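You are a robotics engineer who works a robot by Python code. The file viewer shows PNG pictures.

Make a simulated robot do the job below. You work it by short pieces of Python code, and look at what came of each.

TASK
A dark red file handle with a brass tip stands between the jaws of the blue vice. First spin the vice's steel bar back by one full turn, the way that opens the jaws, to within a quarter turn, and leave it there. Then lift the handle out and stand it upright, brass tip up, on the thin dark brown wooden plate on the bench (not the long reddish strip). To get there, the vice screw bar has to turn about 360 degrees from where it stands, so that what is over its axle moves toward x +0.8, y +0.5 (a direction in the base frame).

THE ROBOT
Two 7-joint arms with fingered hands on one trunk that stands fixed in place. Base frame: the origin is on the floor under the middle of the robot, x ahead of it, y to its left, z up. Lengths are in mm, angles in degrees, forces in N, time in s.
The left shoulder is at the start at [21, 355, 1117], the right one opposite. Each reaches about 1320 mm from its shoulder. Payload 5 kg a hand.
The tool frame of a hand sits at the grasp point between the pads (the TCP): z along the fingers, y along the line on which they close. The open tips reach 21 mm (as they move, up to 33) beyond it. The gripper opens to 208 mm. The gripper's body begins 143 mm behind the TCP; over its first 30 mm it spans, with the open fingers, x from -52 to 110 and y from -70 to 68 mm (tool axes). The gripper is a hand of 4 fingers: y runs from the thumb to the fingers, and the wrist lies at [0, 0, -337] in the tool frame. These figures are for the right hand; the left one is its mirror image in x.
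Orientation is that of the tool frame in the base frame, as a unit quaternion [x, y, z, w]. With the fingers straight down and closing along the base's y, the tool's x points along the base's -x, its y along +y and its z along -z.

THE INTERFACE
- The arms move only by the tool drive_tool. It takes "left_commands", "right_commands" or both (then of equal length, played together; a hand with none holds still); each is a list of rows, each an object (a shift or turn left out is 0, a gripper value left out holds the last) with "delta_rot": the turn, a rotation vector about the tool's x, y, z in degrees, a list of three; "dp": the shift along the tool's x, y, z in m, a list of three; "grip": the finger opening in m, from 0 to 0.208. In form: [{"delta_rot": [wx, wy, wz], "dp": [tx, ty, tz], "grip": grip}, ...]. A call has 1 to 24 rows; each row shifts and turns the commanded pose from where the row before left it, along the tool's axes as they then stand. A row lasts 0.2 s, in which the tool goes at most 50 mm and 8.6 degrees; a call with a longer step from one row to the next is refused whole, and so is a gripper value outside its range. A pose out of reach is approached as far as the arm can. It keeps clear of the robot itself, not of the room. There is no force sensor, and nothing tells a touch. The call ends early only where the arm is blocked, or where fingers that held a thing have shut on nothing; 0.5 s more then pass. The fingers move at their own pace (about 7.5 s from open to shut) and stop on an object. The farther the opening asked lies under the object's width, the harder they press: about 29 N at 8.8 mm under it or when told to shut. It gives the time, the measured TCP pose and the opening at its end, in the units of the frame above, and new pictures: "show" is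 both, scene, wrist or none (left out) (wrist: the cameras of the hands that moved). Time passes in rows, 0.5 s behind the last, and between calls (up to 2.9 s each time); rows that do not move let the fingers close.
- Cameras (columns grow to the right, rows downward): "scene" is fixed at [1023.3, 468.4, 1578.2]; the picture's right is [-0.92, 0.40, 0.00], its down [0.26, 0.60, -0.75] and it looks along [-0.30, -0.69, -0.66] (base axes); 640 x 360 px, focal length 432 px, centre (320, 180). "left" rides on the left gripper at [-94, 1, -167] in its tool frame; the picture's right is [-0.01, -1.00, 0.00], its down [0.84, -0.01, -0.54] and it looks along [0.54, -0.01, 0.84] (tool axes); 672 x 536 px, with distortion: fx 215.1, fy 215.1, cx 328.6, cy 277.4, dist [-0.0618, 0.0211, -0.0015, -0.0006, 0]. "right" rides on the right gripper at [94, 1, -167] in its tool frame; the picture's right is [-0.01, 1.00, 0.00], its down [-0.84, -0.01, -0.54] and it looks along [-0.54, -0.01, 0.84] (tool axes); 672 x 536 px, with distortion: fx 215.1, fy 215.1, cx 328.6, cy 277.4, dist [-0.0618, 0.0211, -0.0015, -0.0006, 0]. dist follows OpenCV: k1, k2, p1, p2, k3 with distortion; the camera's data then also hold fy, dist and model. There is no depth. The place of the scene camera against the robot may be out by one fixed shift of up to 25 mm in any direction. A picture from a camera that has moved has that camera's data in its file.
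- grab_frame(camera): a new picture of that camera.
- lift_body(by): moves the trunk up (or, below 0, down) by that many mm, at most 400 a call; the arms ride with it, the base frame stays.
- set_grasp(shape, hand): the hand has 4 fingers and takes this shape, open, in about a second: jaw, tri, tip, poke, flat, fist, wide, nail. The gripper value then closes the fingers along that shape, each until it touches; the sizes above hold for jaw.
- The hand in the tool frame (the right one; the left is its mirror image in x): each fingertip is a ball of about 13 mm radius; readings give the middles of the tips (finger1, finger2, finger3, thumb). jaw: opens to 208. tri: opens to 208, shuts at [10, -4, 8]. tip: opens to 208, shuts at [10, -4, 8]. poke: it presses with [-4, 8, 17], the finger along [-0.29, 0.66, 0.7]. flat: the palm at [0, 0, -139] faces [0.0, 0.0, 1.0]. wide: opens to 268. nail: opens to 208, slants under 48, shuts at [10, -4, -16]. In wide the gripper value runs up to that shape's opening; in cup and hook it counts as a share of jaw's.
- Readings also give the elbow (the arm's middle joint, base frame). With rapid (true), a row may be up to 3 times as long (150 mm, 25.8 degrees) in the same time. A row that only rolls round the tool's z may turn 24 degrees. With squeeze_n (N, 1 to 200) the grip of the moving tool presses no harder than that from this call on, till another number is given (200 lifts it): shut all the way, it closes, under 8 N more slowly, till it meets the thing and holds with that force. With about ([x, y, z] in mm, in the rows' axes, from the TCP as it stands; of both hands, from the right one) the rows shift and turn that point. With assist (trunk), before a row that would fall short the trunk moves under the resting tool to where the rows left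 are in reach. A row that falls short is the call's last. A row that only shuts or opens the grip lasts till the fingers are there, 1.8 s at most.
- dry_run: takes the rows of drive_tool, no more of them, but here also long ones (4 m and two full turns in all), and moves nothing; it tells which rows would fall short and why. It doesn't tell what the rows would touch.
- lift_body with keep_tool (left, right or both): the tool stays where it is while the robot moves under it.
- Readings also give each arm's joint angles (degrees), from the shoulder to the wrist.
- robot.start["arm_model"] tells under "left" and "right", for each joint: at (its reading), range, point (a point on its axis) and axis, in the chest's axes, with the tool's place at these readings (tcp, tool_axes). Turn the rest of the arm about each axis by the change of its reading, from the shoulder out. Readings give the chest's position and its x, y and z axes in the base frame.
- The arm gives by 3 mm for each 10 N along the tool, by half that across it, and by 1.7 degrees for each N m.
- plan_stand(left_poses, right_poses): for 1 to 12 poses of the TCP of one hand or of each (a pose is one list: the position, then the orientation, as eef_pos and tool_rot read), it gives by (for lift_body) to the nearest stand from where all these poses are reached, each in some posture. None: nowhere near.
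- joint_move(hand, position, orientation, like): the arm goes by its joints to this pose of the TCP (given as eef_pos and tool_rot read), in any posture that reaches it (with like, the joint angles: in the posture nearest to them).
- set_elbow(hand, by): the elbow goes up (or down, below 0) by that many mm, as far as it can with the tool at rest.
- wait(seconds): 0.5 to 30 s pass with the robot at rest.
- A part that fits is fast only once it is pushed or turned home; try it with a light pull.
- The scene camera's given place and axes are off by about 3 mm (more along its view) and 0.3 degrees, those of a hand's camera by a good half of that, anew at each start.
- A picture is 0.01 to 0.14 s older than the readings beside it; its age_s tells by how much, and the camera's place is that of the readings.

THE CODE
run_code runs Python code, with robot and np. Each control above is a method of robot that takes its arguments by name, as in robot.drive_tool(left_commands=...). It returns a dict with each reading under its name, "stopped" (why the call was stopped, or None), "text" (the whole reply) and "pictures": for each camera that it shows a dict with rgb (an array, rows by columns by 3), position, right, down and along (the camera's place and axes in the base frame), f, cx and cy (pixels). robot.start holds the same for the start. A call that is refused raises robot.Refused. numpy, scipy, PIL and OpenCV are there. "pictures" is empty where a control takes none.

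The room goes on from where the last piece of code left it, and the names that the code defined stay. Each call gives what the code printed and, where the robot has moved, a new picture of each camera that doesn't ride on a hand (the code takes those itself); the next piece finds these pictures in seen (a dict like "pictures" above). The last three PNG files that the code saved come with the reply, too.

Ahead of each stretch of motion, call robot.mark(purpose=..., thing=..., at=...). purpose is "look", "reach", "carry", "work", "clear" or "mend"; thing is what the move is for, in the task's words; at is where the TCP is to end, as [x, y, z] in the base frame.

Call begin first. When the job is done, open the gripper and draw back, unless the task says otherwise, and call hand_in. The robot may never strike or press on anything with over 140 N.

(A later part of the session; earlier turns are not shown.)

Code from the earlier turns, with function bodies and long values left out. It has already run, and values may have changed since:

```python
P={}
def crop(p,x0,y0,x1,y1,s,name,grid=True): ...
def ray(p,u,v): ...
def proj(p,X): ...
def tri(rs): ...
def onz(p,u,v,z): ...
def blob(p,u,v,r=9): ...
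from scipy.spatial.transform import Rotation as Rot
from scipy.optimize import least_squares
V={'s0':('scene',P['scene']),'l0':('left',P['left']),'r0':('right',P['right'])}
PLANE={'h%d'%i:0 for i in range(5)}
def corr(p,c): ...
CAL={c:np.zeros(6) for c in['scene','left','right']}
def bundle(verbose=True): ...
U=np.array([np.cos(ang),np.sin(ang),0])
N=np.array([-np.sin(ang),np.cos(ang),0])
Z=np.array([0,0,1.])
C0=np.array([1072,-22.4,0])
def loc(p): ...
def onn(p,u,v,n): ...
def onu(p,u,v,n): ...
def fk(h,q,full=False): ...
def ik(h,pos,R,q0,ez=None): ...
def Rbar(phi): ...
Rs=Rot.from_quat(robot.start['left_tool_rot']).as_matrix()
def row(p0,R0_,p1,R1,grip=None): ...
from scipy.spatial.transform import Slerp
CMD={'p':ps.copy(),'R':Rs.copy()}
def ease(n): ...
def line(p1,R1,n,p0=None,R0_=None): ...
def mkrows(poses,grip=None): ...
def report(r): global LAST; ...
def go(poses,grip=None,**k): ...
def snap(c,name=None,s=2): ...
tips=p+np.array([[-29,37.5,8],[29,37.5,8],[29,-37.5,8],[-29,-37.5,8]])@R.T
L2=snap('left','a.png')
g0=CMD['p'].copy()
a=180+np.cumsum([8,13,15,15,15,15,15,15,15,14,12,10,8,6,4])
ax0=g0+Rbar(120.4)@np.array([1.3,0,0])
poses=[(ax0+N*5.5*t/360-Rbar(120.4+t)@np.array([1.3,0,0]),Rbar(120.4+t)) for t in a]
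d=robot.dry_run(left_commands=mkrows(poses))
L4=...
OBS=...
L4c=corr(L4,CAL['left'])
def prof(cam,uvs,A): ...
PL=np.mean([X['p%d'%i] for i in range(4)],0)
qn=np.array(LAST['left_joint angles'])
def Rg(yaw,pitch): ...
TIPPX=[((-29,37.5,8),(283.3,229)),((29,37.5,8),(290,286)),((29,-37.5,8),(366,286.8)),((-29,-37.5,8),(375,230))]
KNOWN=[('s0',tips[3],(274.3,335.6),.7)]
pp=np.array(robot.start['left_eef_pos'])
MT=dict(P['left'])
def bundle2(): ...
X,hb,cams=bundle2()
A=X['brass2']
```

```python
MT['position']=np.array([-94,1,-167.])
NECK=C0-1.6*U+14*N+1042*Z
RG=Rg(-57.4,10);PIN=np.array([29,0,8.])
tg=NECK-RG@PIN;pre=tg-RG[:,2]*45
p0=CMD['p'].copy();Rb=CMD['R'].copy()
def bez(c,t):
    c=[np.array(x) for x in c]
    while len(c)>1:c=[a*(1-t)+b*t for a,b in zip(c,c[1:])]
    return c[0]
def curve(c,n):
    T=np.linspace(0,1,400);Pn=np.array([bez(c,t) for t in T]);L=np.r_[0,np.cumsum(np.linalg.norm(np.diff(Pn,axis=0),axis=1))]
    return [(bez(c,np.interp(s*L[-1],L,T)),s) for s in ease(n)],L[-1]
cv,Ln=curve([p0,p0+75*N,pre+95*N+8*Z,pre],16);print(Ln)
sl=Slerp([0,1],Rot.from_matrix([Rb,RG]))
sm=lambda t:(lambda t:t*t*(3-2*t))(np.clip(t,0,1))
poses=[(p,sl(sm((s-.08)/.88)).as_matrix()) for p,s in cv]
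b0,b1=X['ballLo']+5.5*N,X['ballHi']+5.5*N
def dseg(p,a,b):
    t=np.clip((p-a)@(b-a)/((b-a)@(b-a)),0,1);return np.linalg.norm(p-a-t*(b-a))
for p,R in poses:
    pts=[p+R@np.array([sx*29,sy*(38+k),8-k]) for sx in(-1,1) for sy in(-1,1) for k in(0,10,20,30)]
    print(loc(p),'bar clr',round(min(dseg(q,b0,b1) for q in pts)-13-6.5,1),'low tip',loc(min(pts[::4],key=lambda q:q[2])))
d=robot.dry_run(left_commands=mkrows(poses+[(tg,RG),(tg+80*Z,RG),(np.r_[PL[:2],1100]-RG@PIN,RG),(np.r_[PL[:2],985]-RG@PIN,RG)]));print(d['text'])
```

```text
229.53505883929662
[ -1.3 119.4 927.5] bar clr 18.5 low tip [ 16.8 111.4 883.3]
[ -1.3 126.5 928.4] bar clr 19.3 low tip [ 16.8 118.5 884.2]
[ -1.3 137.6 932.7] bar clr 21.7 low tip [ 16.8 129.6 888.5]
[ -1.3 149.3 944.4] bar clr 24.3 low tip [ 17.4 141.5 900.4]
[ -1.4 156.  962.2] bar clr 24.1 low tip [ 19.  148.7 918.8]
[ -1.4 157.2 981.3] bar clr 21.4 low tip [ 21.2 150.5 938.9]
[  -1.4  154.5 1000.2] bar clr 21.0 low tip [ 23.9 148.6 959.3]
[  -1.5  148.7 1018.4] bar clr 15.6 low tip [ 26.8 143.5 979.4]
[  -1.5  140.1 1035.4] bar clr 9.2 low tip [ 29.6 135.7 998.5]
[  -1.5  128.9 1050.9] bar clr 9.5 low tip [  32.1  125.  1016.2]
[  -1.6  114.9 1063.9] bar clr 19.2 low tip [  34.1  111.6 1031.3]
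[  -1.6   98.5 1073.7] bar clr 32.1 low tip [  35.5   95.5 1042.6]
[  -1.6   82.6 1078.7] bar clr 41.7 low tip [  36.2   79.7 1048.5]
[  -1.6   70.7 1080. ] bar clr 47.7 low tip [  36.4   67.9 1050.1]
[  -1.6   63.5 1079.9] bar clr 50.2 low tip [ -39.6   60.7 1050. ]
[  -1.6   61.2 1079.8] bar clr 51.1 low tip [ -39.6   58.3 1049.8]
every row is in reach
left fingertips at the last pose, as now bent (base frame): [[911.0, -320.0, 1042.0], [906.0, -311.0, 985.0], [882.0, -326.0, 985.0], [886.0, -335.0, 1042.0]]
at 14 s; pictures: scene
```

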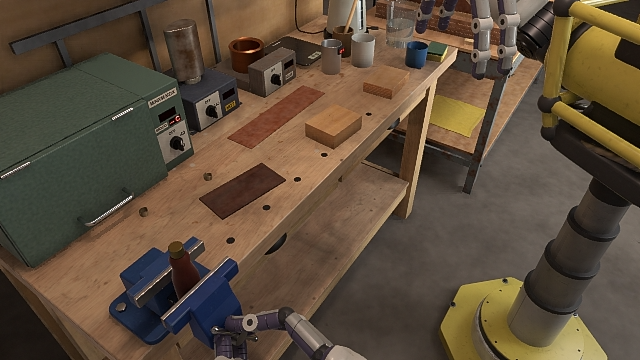

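```python
robot.mark(purpose='clear',thing="the vice's steel bar",at=p0.round().tolist())
go([(p0,Rb)],35)
robot.mark(purpose='reach',thing="the file handle",at=tg.round().tolist())
go(poses,60)
L5=snap('left','a.png');S5=snap('scene');crop(S5,100,200,330,360,5,'b.png');crop(L5,270,200,390,340,7,'c.png')
```

```text
t 14.8 stopped None pos [1007.3   76.2  927.5] loc [ -1.4 117.9 927.5] err(tool) [-0.  -0.1 -0.9] [-0.   0.1  0.2]
 w 37.3 [[-29.0, 30.8, 8.9], [29.0, 29.4, 8.0], [29.6, -30.2, 8.4], [-29.1, -29.7, 8.3]] q [94.8, 31.7, -121.4, 74.5, 65.5, 32.0, 152.7] elbow [472.1, 595.3, 1131.9] chest [1.6, -0.1, 1115.2]
t 18.4 stopped None pos [1037.5   26.8 1078.9] loc [  -2.6   60.  1078.9] err(tool) [ 0.7 -1.   1.3] [-0.  -0.1 -0.2]
 w 61.3 [[-29.2, 42.8, 7.8], [28.7, 43.3, 8.3], [29.7, -41.6, 8.4], [-27.9, -42.0, 7.4]] q [113.0, 24.0, -130.0, 71.7, 51.8, 23.9, 153.3] elbow [470.1, 534.7, 1277.0] chest [1.4, 1.2, 1117.0]
at 18 s; pictures: scene, a.png, b.png, c.png
```

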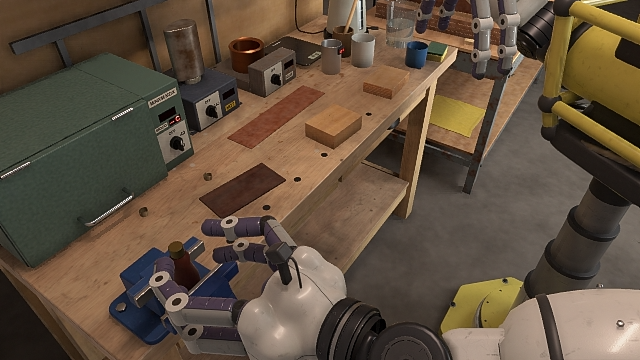

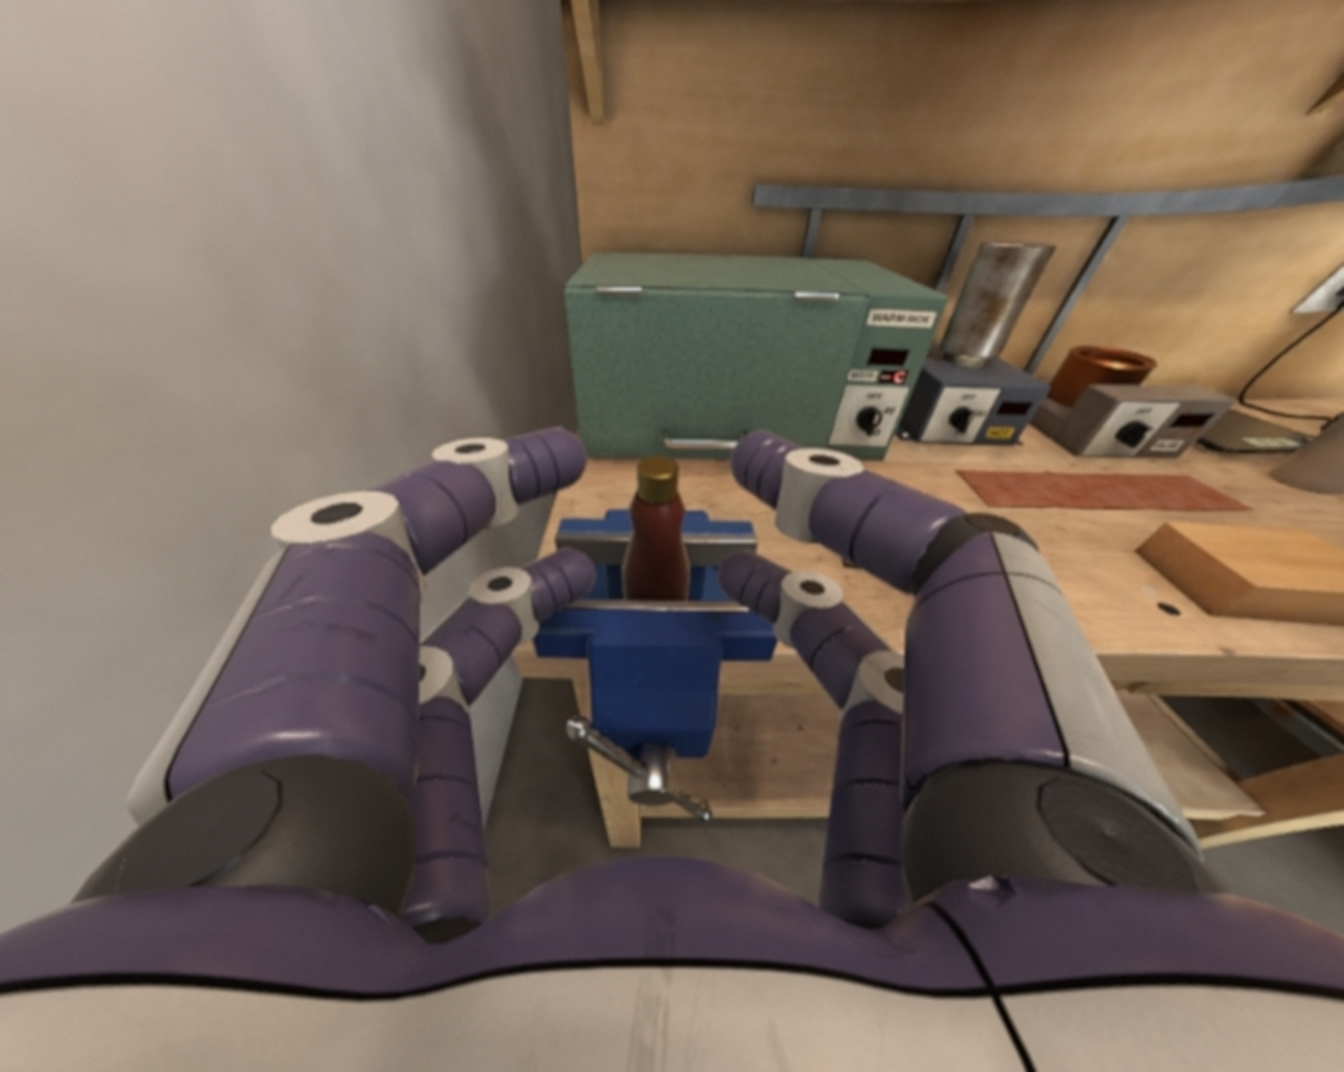

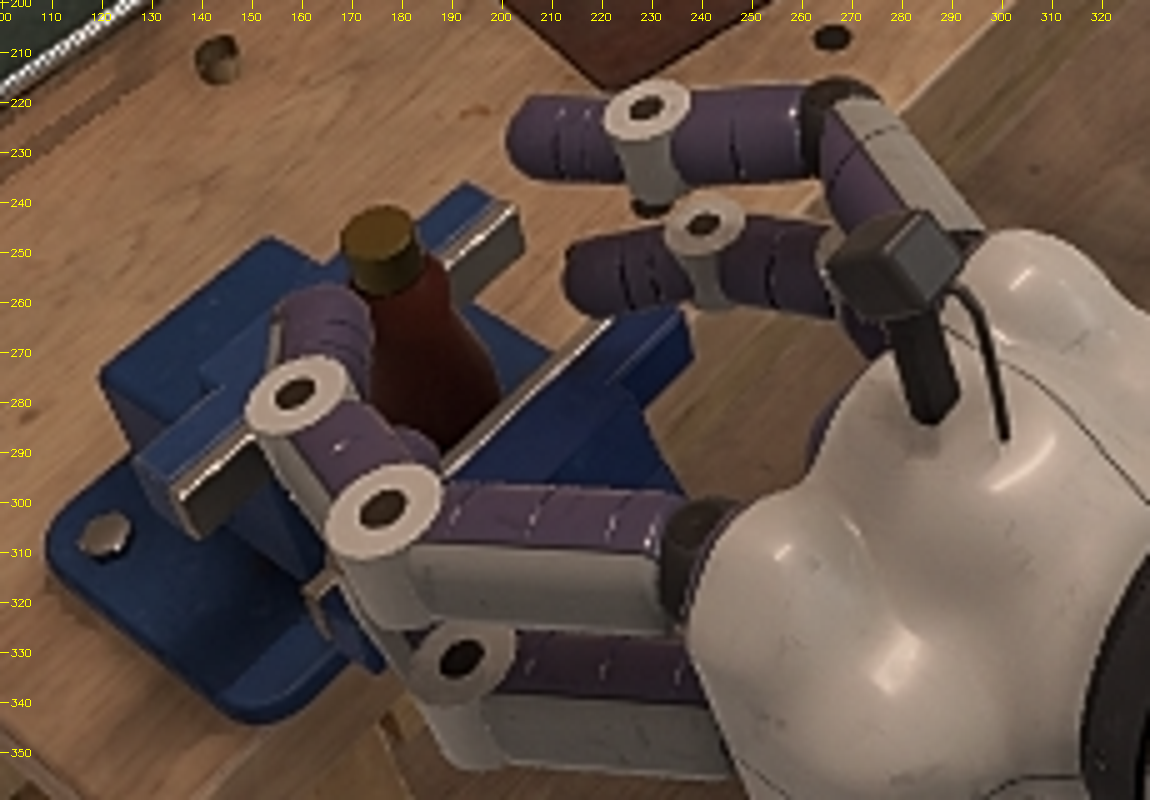

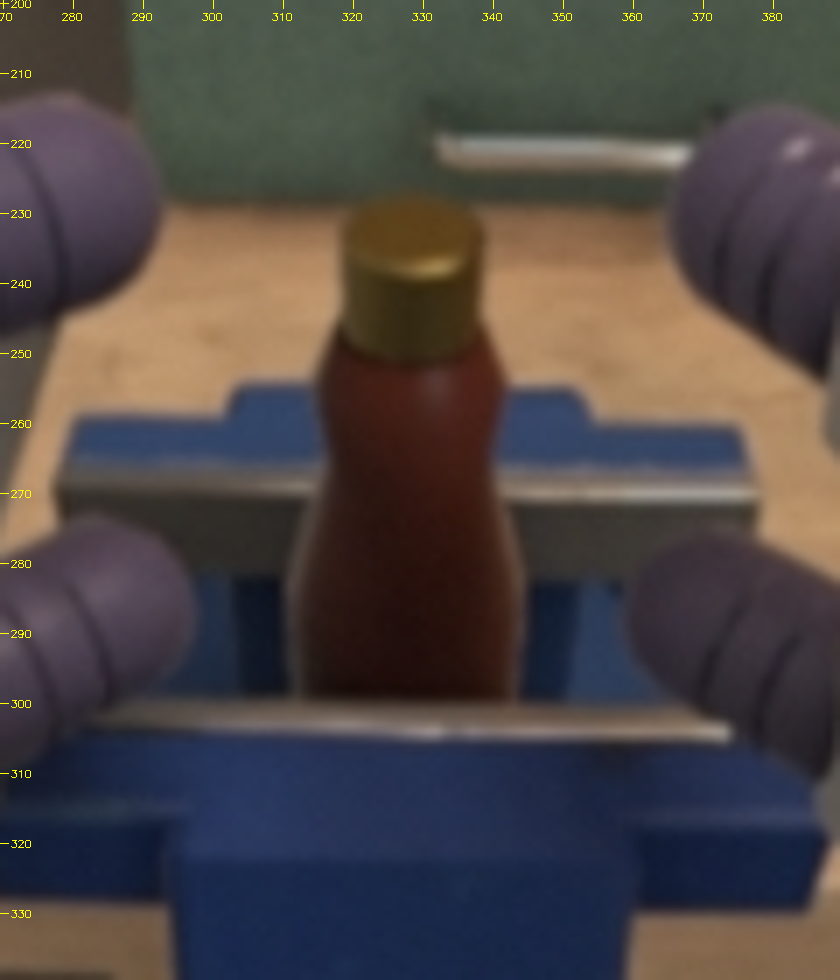

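```python
V['l5']=('left',L5)
p=(np.array(LAST['left_eef_pos'])+CMD['p'])/2
KNOWN+=[('s0',p+RG@np.array([-29,-42.5,8]),(209.3,226.7),.7),('s0',p+RG@np.array([29,-42.5,8]),(219.8,254.8),.7),('s0',p+RG@np.array([-29,42.5,8]),(164.4,265.3),.7)]
OBS+=[('l5','brass2',(328.6,233.3),.4),('l5','fjA',(378.3,269.8),.7),('l5','fjB',(375.3,260.3),.7),('l5','h3',blob(L5,584,304,8),.5)]
X,hb,cams=bundle2();S=cams['s0']
for n in ['brass','brass2','hubEnd','fjA','p0','p2']:print(n,X[n],loc(X[n]))
A=X['brass2'];prof(cams['l4'],[(374,129),(396,142)],A);prof(cams['l5'],[(316.3,267),(340,267),(310.3,288),(344.6,288)],A)
print('neck in tool',RG.T@(np.r_[A[:2],1042]-p))
print(loc(onn(cams['l5'],288.3,364,108.5)),loc(onn(cams['l5'],352,406.5,108.5)))
```

```text
cost 17.640572598958197 bench 879.4211042749753 {'scene': [-14.25, -4.1, 3.31, -0.07, 0.24, -0.1], 'left': [-0.0, 0.66, 2.78, 0.04, -0.02, -0.03], 'right': [1.06, -0.11, -0.81, -0.01, 0.1, -0.01]}
brass [1066.3  -16.3 1082.5] [  -1.5    8.2 1082.5]
brass2 [1063.   -10.7 1083.2] [  -1.3   14.7 1083.2]
hubEnd [1008.5   72.7  926.5] [ -2.3 114.3 926.5]
fjA [1022.6  -81.1 1002.9] [ -73.3  -22.9 1002.9]
p0 [ 789.4 -310.4  881.3] [-393.3  -90.3  881.3]
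p2 [1000.1 -327.9  881.9] [-225.2 -218.7  881.9]
(374, 129) r 12.0 z 1041.3
(396, 142) r 14.6 z 1043.8
(316.3, 267) r 13.6 z 1038.9
(340, 267) r 14.0 z 1039.6
(310.3, 288) r 21.9 z 1005.5
(344.6, 288) r 21.6 z 1006.6
neck in tool [28.8  0.8 51.7]
[ 37.5 108.5 987.9] [-40.  108.5 851.4]
at 18 s; pictures: none, as the robot has not moved
```

```python
tg=CMD['p']+RG@np.array([0,0.4,43.3])
robot.mark(purpose='reach',thing="the file handle",at=tg.round().tolist())
poses=line(tg,RG,5)
go(poses+[poses[-1]]*2,[55,50,45,40,40,18,18])
L6=snap('left','a.png');S6=snap('scene');crop(S6,100,190,330,350,5,'b.png');crop(L6,270,200,390,340,7,'c.png')
```

```text
t 21.2 stopped None pos [1059.4   -9.3 1073.3] loc [  -3.6   17.8 1073.3] err(tool) [-1.2 -2.4  0.5] [-0.  -0.1 -0.2]
 w 25.9 [[-29.4, 19.8, 6.6], [28.9, 24.6, 8.3], [28.9, -24.8, 7.9], [-29.6, -22.2, 6.5]] q [110.8, 19.4, -129.6, 65.9, 51.8, 24.4, 155.0] elbow [490.7, 497.3, 1266.0] chest [1.3, 1.3, 1117.0]
at 21 s; pictures: scene, a.png, b.png, c.png
```

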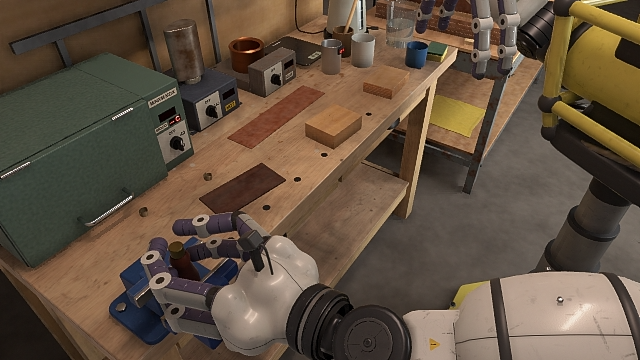

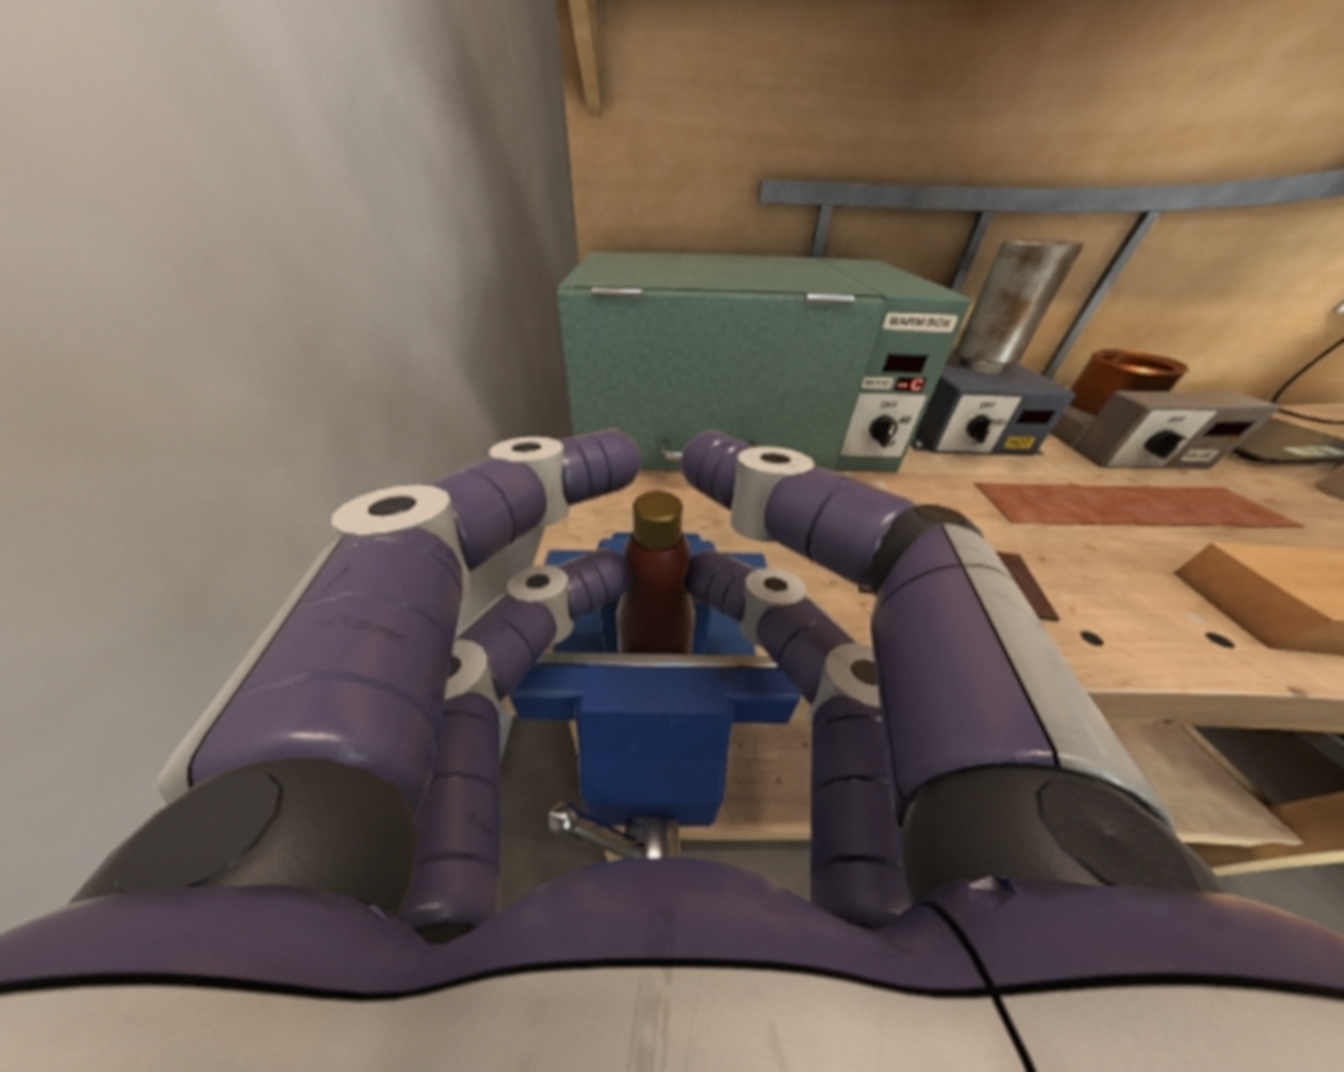

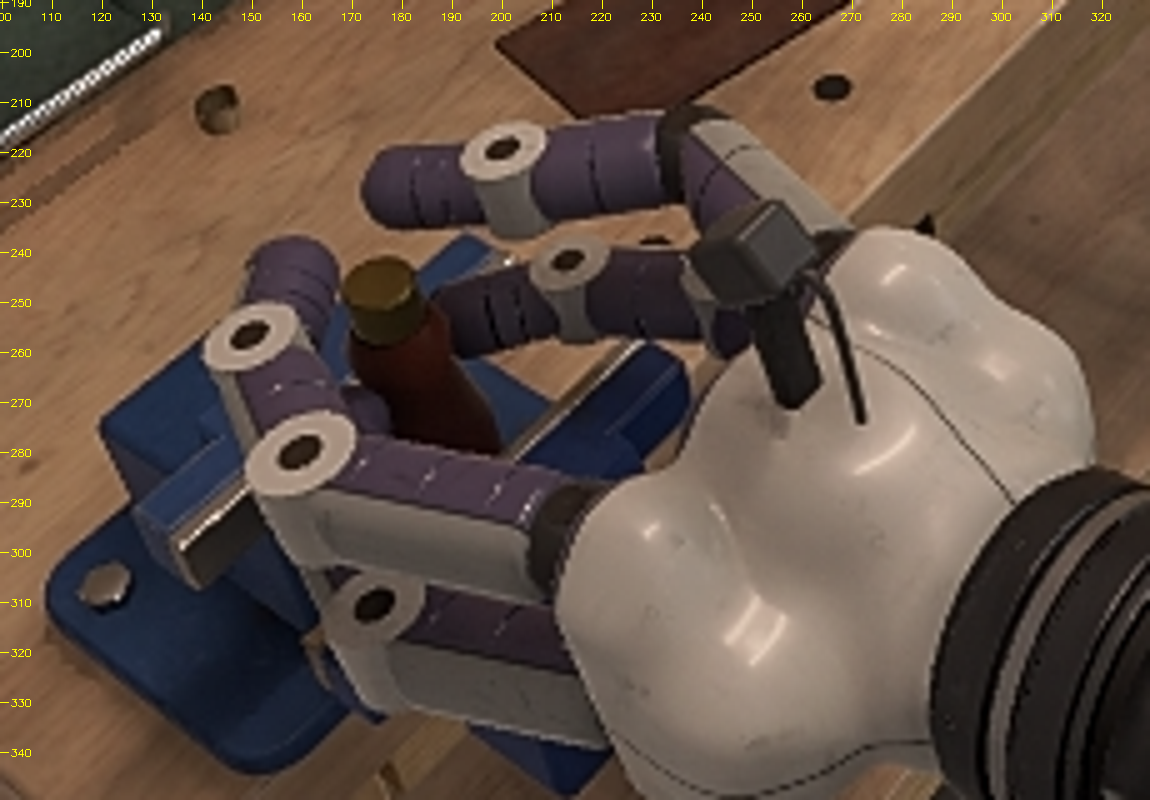

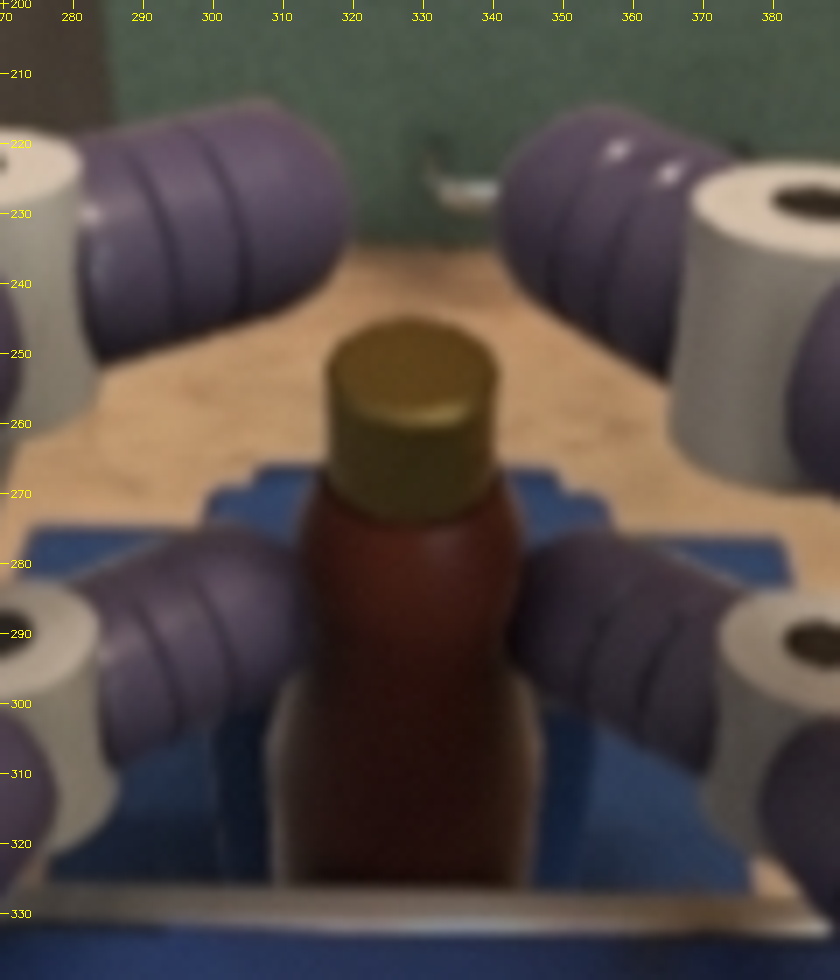

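```python
PL=np.mean([X['p%d'%i] for i in range(4)],0);print(PL)
robot.mark(purpose='carry',thing="the file handle",at=(np.r_[PL[:2],985]-RG@PIN).round().tolist())
up=tg+92*Z-6*N
go(line(up,RG,8))
L7=snap('left','a.png');S7=snap('scene');R7=snap('right');crop(S7,100,150,300,330,5,'b.png');crop(R7,375,365,455,445,11,'c.png')
```

```text
[ 894.8 -319.1  881.6]
t 23.4 stopped None pos [1062.9  -13.5 1165.5] loc [  -2.9   12.4 1165.5] err(tool) [-1.3 -1.7 -0.1] [-0.2  0.2  0.2]
 w 20.3 [[-29.1, 8.2, 2.3], [29.1, 23.9, 7.7], [28.3, -23.7, 8.5], [-28.6, -11.7, 4.3]] q [118.5, 15.9, -135.5, 63.0, 51.0, 27.5, 164.9] elbow [472.9, 471.0, 1328.7] chest [0.3, -0.7, 1117.9]
at 24 s; pictures: scene, a.png, b.png, c.png
```

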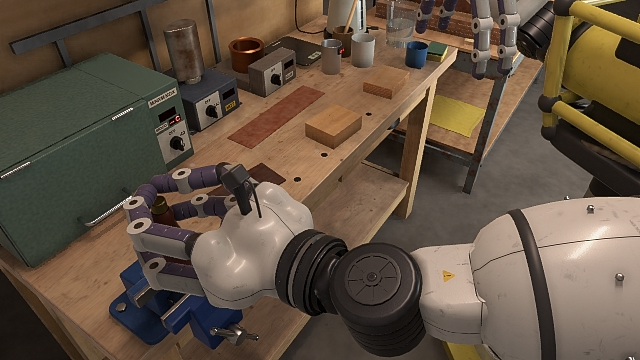

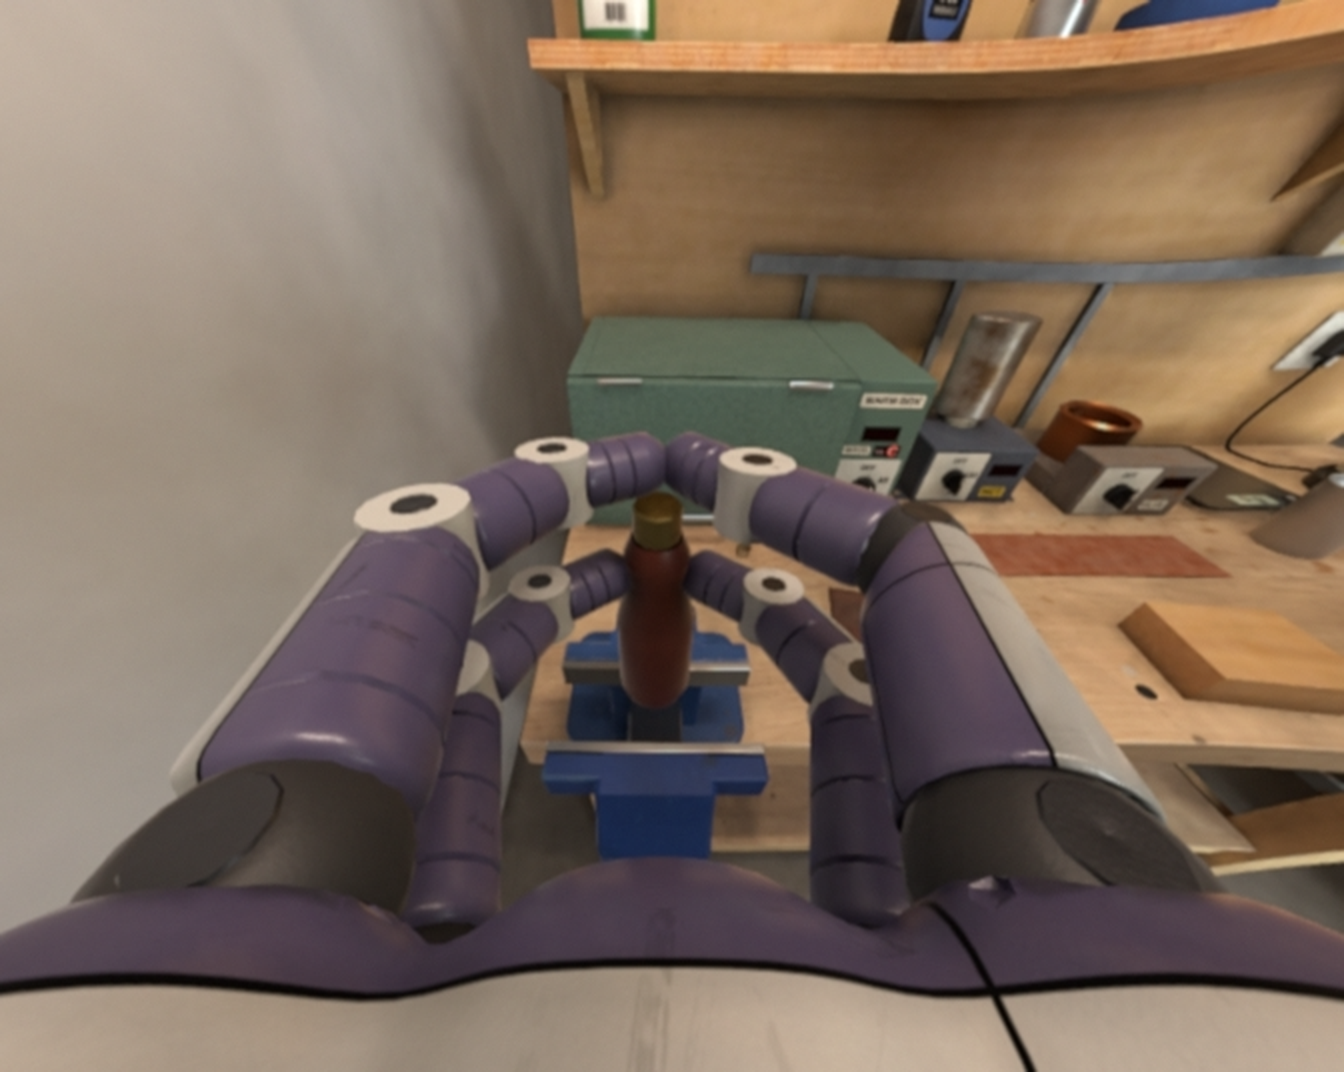

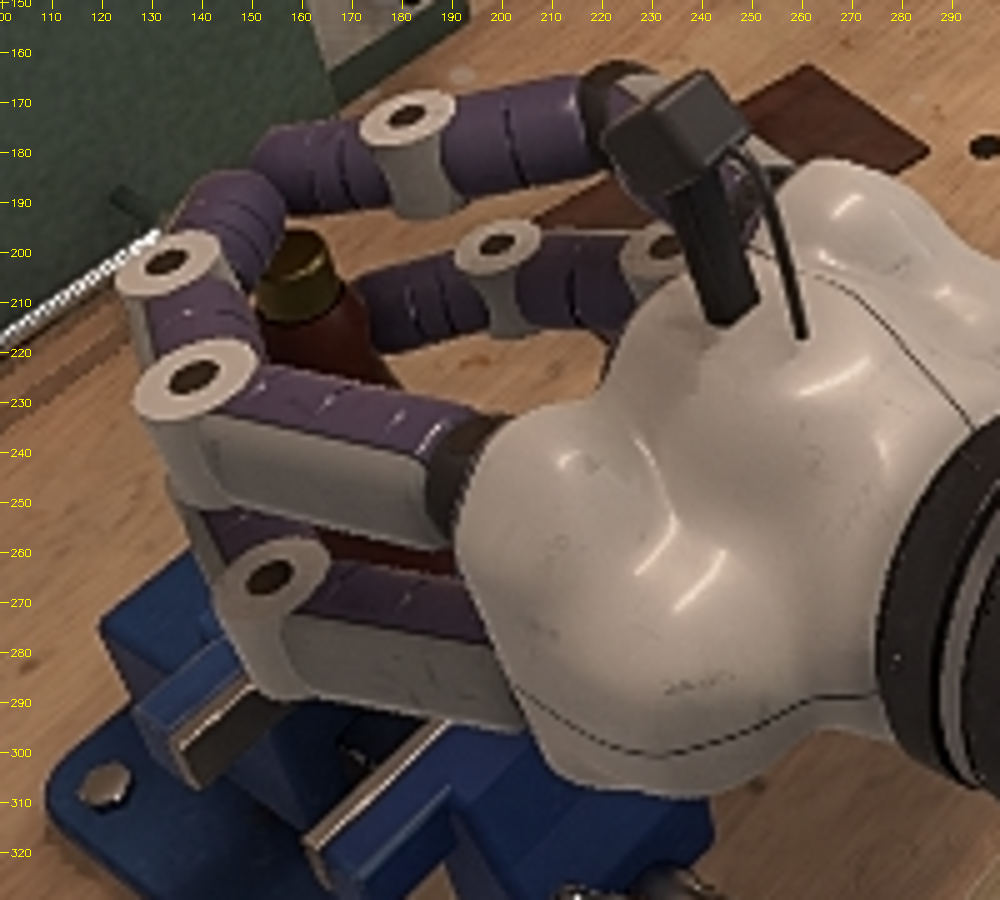

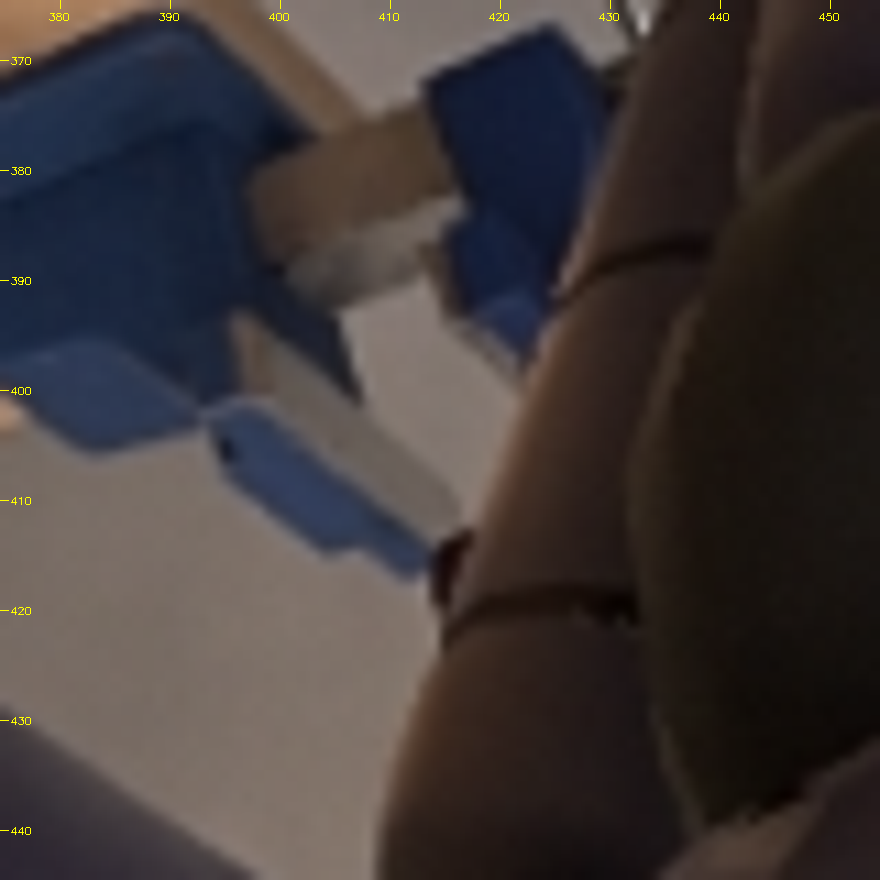

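```python
r0=cams['r0']
for w in(15,17,19,21):print(w,loc(onu(r0,407,385.5,-2-w)),loc(onu(r0,408,391.7,-2+w)))
print('foot',loc(onu(r0,416,413.5,-2-14)))
L7c=corr(L7,CAL['left']);p=np.array(LAST['left_eef_pos']);nk=p+RG@PIN;print('neck',loc(nk))
for rr in(14,16,18,20):print(rr,loc(onn(L7c,327,353.5,loc(nk)[1]+rr)))
crop(L7,280,230,380,370,7,'a.png')
dest=np.r_[PL[:2],881.6+104+22]-RG@PIN
p0=CMD['p'].copy();dxy=np.r_[(dest-p0)[:2],0]
cv,Ln=curve([p0,p0+dxy*.45+12*Z,p0+dxy-15*Z,dest],18);print(Ln)
poses=[(p,RG) for p,s in cv]
for p,_ in poses:print(loc(p+RG@PIN-104*Z),end=' ')
print(robot.dry_run(left_commands=mkrows(poses+[(dest-25*Z,RG)]))['text'])
```

```text
15 [-17.    1.6 937.7] [ 13.  -11.3 943.2]
17 [-19.    2.2 938.8] [ 15.  -11.9 942.2]
19 [-21.    2.8 939.9] [ 17.  -12.5 941.1]
21 [-23.    3.5 941.1] [ 19.  -13.2 940. ]
foot [ -16.     2.  1033.1]
neck [  -2.9    9.6 1135.6]
14 [  -1.    23.6 1027.2]
16 [  -1.    25.6 1031. ]
18 [  -1.    27.6 1034.8]
20 [  -1.    29.6 1038.6]
407.03296853947097
[  -4.1    8.1 1030.5] [ -13.     3.4 1031.2] [ -27.8   -4.5 1032.1] [ -48.4  -15.5 1032.8] [ -74.3  -29.3 1032.8] [-100.9  -43.5 1031.7] [-127.4  -57.6 1029.5] [-153.8  -71.7 1025.9] [-180.1  -85.7 1020.8] [-205.9  -99.5 1013.7] [-231.2 -112.9 1004.3] [-255.4 -125.8  991.8] [-277.5 -137.6  975.1] [-295.2 -147.   953.9] [-304.8 -152.1  933.2] [-308.3 -154.   917. ] [-309.1 -154.5  906.9] [-309.2 -154.5  903.6] every row is in reach
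left fingertips at the last pose, as now bent (base frame): [[906.0, -318.0, 1040.0], [914.0, -307.0, 982.0], [873.0, -333.0, 982.0], [884.0, -333.0, 1040.0]]
at 24 s; pictures: scene, a.png
```

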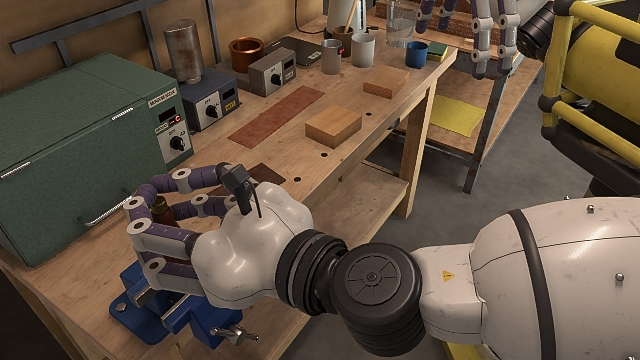

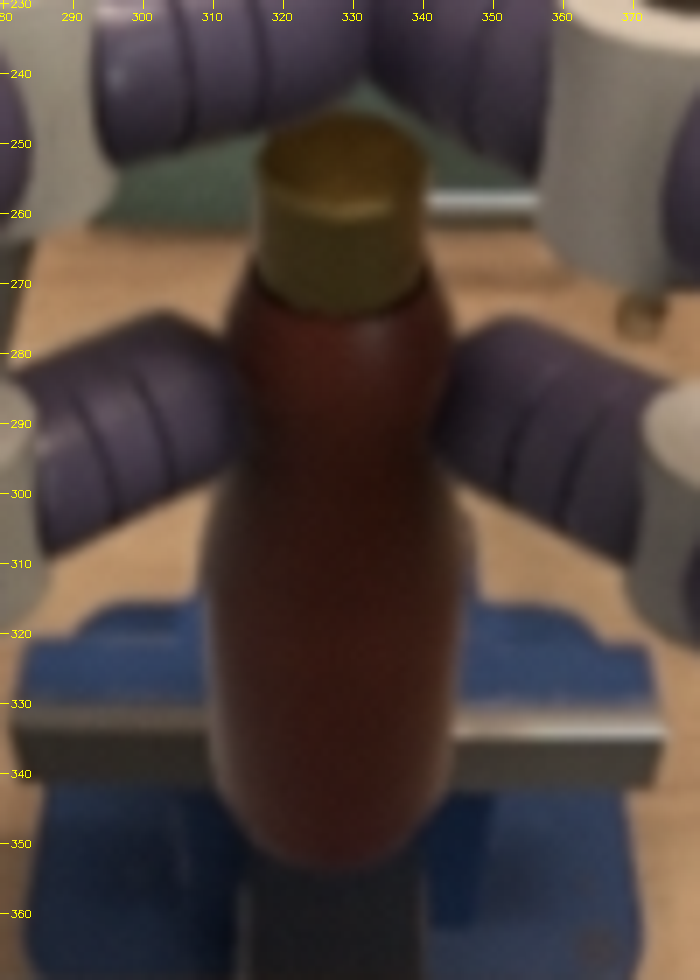

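```python
robot.mark(purpose='carry',thing="the file handle",at=(dest-23*Z).round().tolist())
go(poses)
L8=snap('left','a.png');S8=snap('scene');R8=snap('right');crop(S8,170,100,320,230,7,'b.png');crop(R8,285,320,365,410,11,'c.png')
```

```text
t 27.7 stopped None pos [ 891.6 -317.2 1036.7] loc [-310.8 -151.2 1036.7] err(tool) [ 0.9 -1.6 -0.3] [0.1 0.  0.3]
 w 21.4 [[-28.5, 8.9, 2.1], [28.9, 22.6, 8.4], [28.3, -23.7, 8.5], [-28.9, -14.3, 3.3]] q [88.2, 8.8, -89.1, 80.7, 33.9, -17.7, 145.0] elbow [530.9, 399.1, 1092.4] chest [1.4, -0.2, 1114.2]
at 28 s; pictures: scene, a.png, b.png, c.png
```

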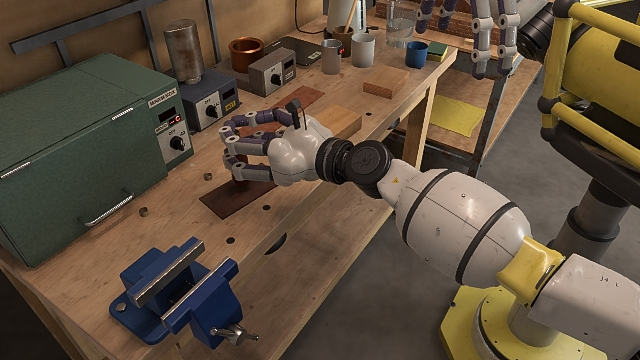

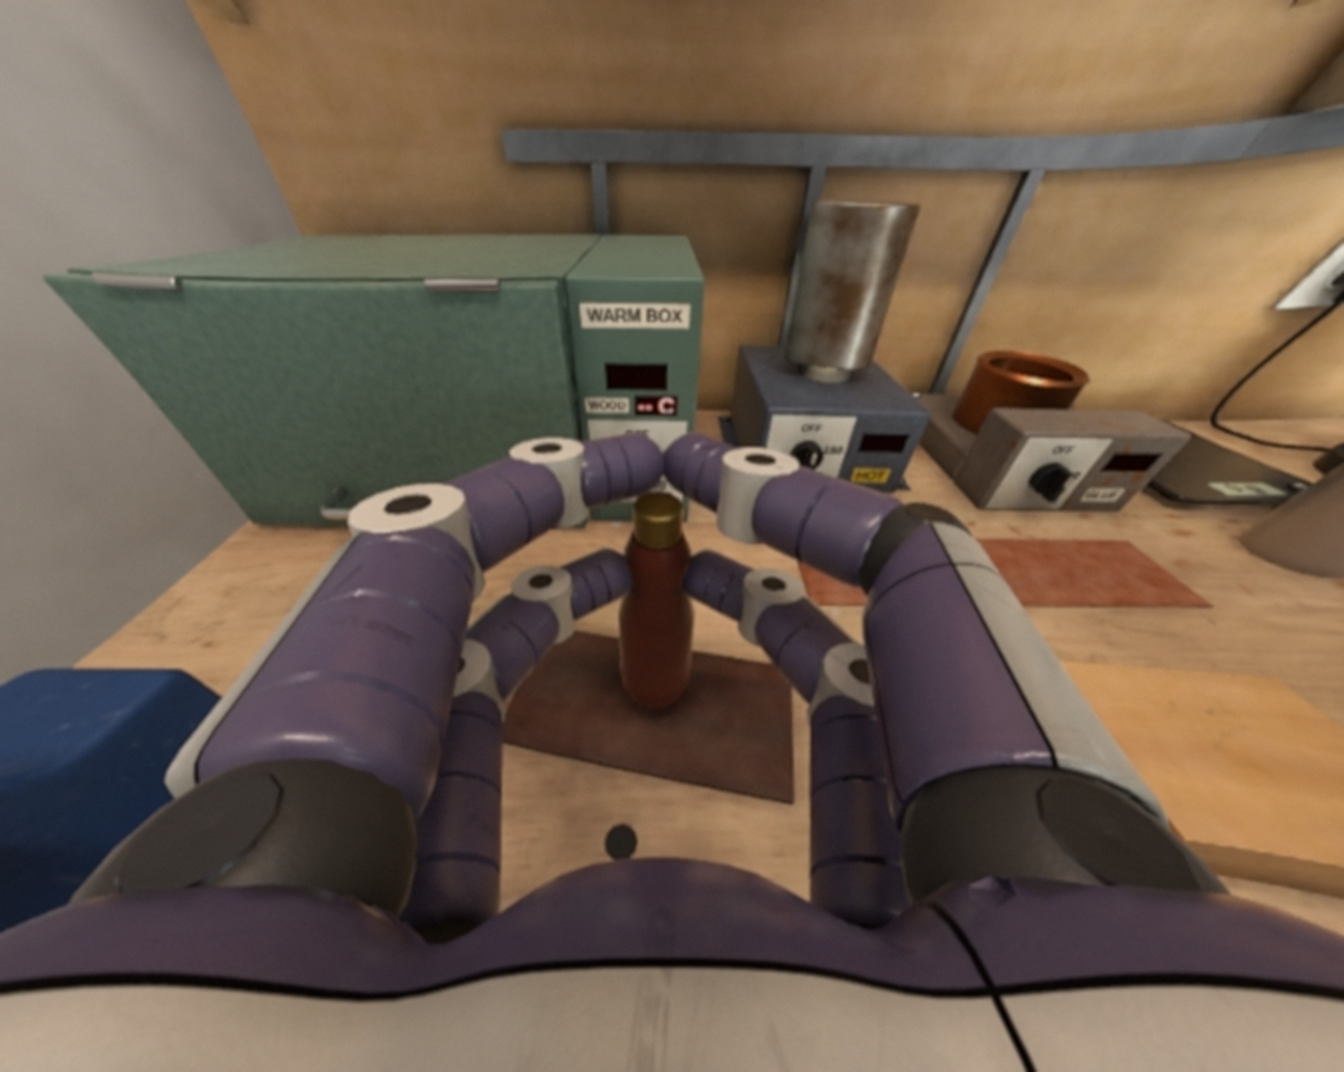

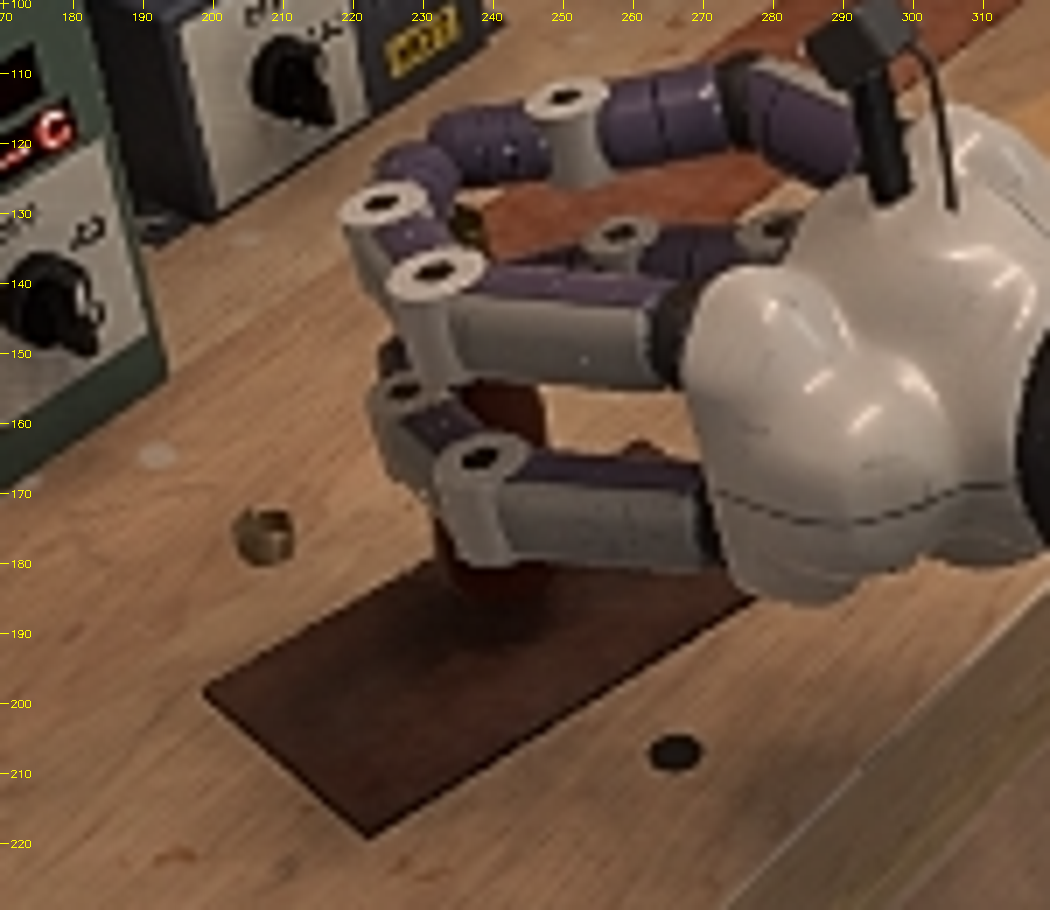

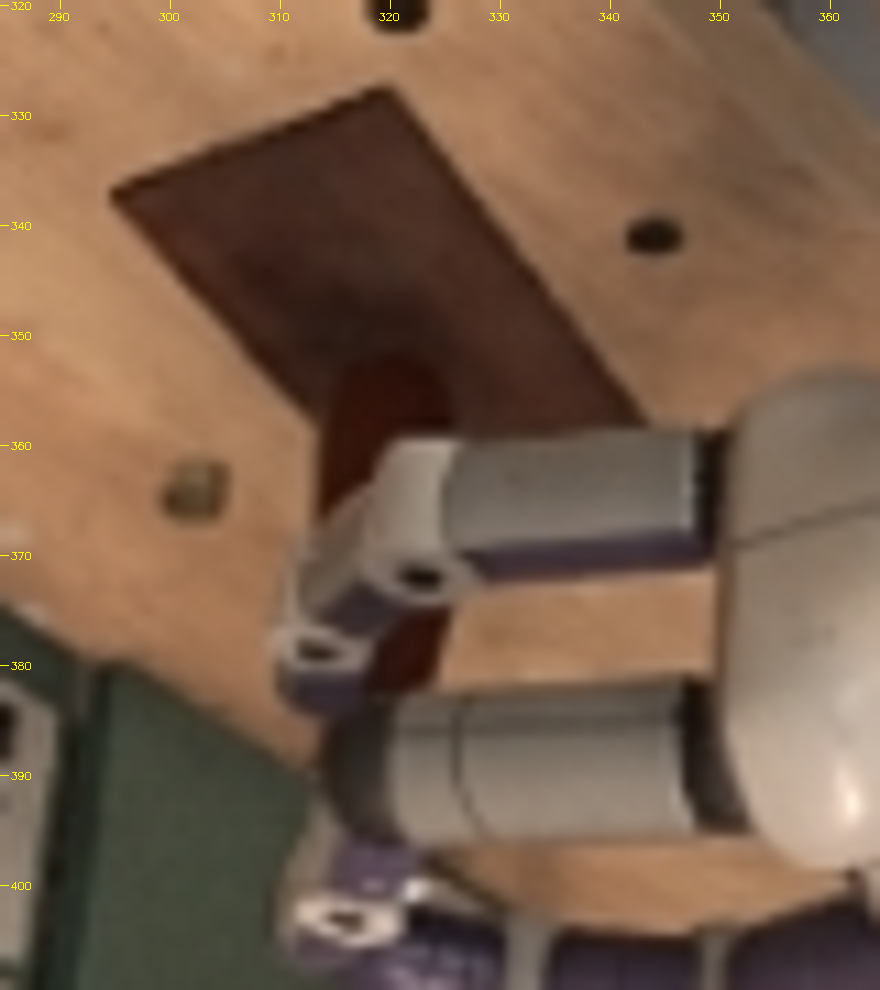

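```python
V['l8']=('left',L8)
OBS+=[('l8','h1',blob(L8,310,421,14),.4),('l8','p0',(396.5,400.5),.8)]
X,hb,cams=bundle2();S=cams['s0']
for n in ['brass2','h1','p0','p1','p2','p3']:print(n,X[n],loc(X[n]))
p=np.array(LAST['left_eef_pos']);nk=p+RG@PIN;print('neck',loc(nk))
def foot(cam,uv,rr):
    o,d=ray(cam,*uv);h=d[:2]/np.linalg.norm(d[:2]);t=((nk-o)[:2]@h-rr)/(d[:2]@h);return loc(o+t*d)
for rr in(12,14,16,18):print(rr,foot(cams['r0'],(320,351.5),rr),foot(S,(241.5,185.5),rr),foot(cams['l8'],(327.5,354),rr))
def gam(p,g=.55):
    q=dict(p);q['rgb']=((p['rgb']/255.)**g*255).astype(np.uint8);return q
crop(gam(S8),215,160,275,205,16,'a.png');crop(gam(L8),280,230,410,440,5,'b.png')
```

```text
cost 29.33628211878473 bench 879.2848077535498 {'scene': [-15.91, -4.49, 3.6, -0.12, 0.39, -0.11], 'left': [-0.36, 0.4, 3.8, 0.04, 0.06, 0.05], 'right': [1.32, -0.4, -0.86, 0.01, 0.13, 0.02]}
brass2 [1062.8  -10.9 1082.8] [  -1.6   14.6 1082.8]
h1 [ 862.1 -238.2  879.3] [-293.1  -68.7  879.3]
p0 [ 789.2 -310.1  880.4] [-393.3  -90.   880.4]
p1 [ 823.1 -397.2  881.4] [-411.6 -181.7  881.4]
p2 [ 999.1 -327.   881.7] [-225.5 -217.3  881.7]
p3 [ 964.5 -239.2  881.4] [-207.3 -124.7  881.4]
neck [-310.8 -154.  1006.8]
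12 [-321.5 -148.1  898.9] [-300.3 -147.4  901.4] [-310.1 -142.   898.9]
14 [-323.1 -146.7  900.5] [-299.  -145.9  903.2] [-310.1 -140.   902.7]
16 [-324.6 -145.4  902.1] [-297.6 -144.4  904.9] [-310.1 -138.   906.5]
18 [-326.1 -144.1  903.6] [-296.2 -143.   906.7] [-310.1 -136.   910.3]
at 28 s; pictures: a.png, b.png
```

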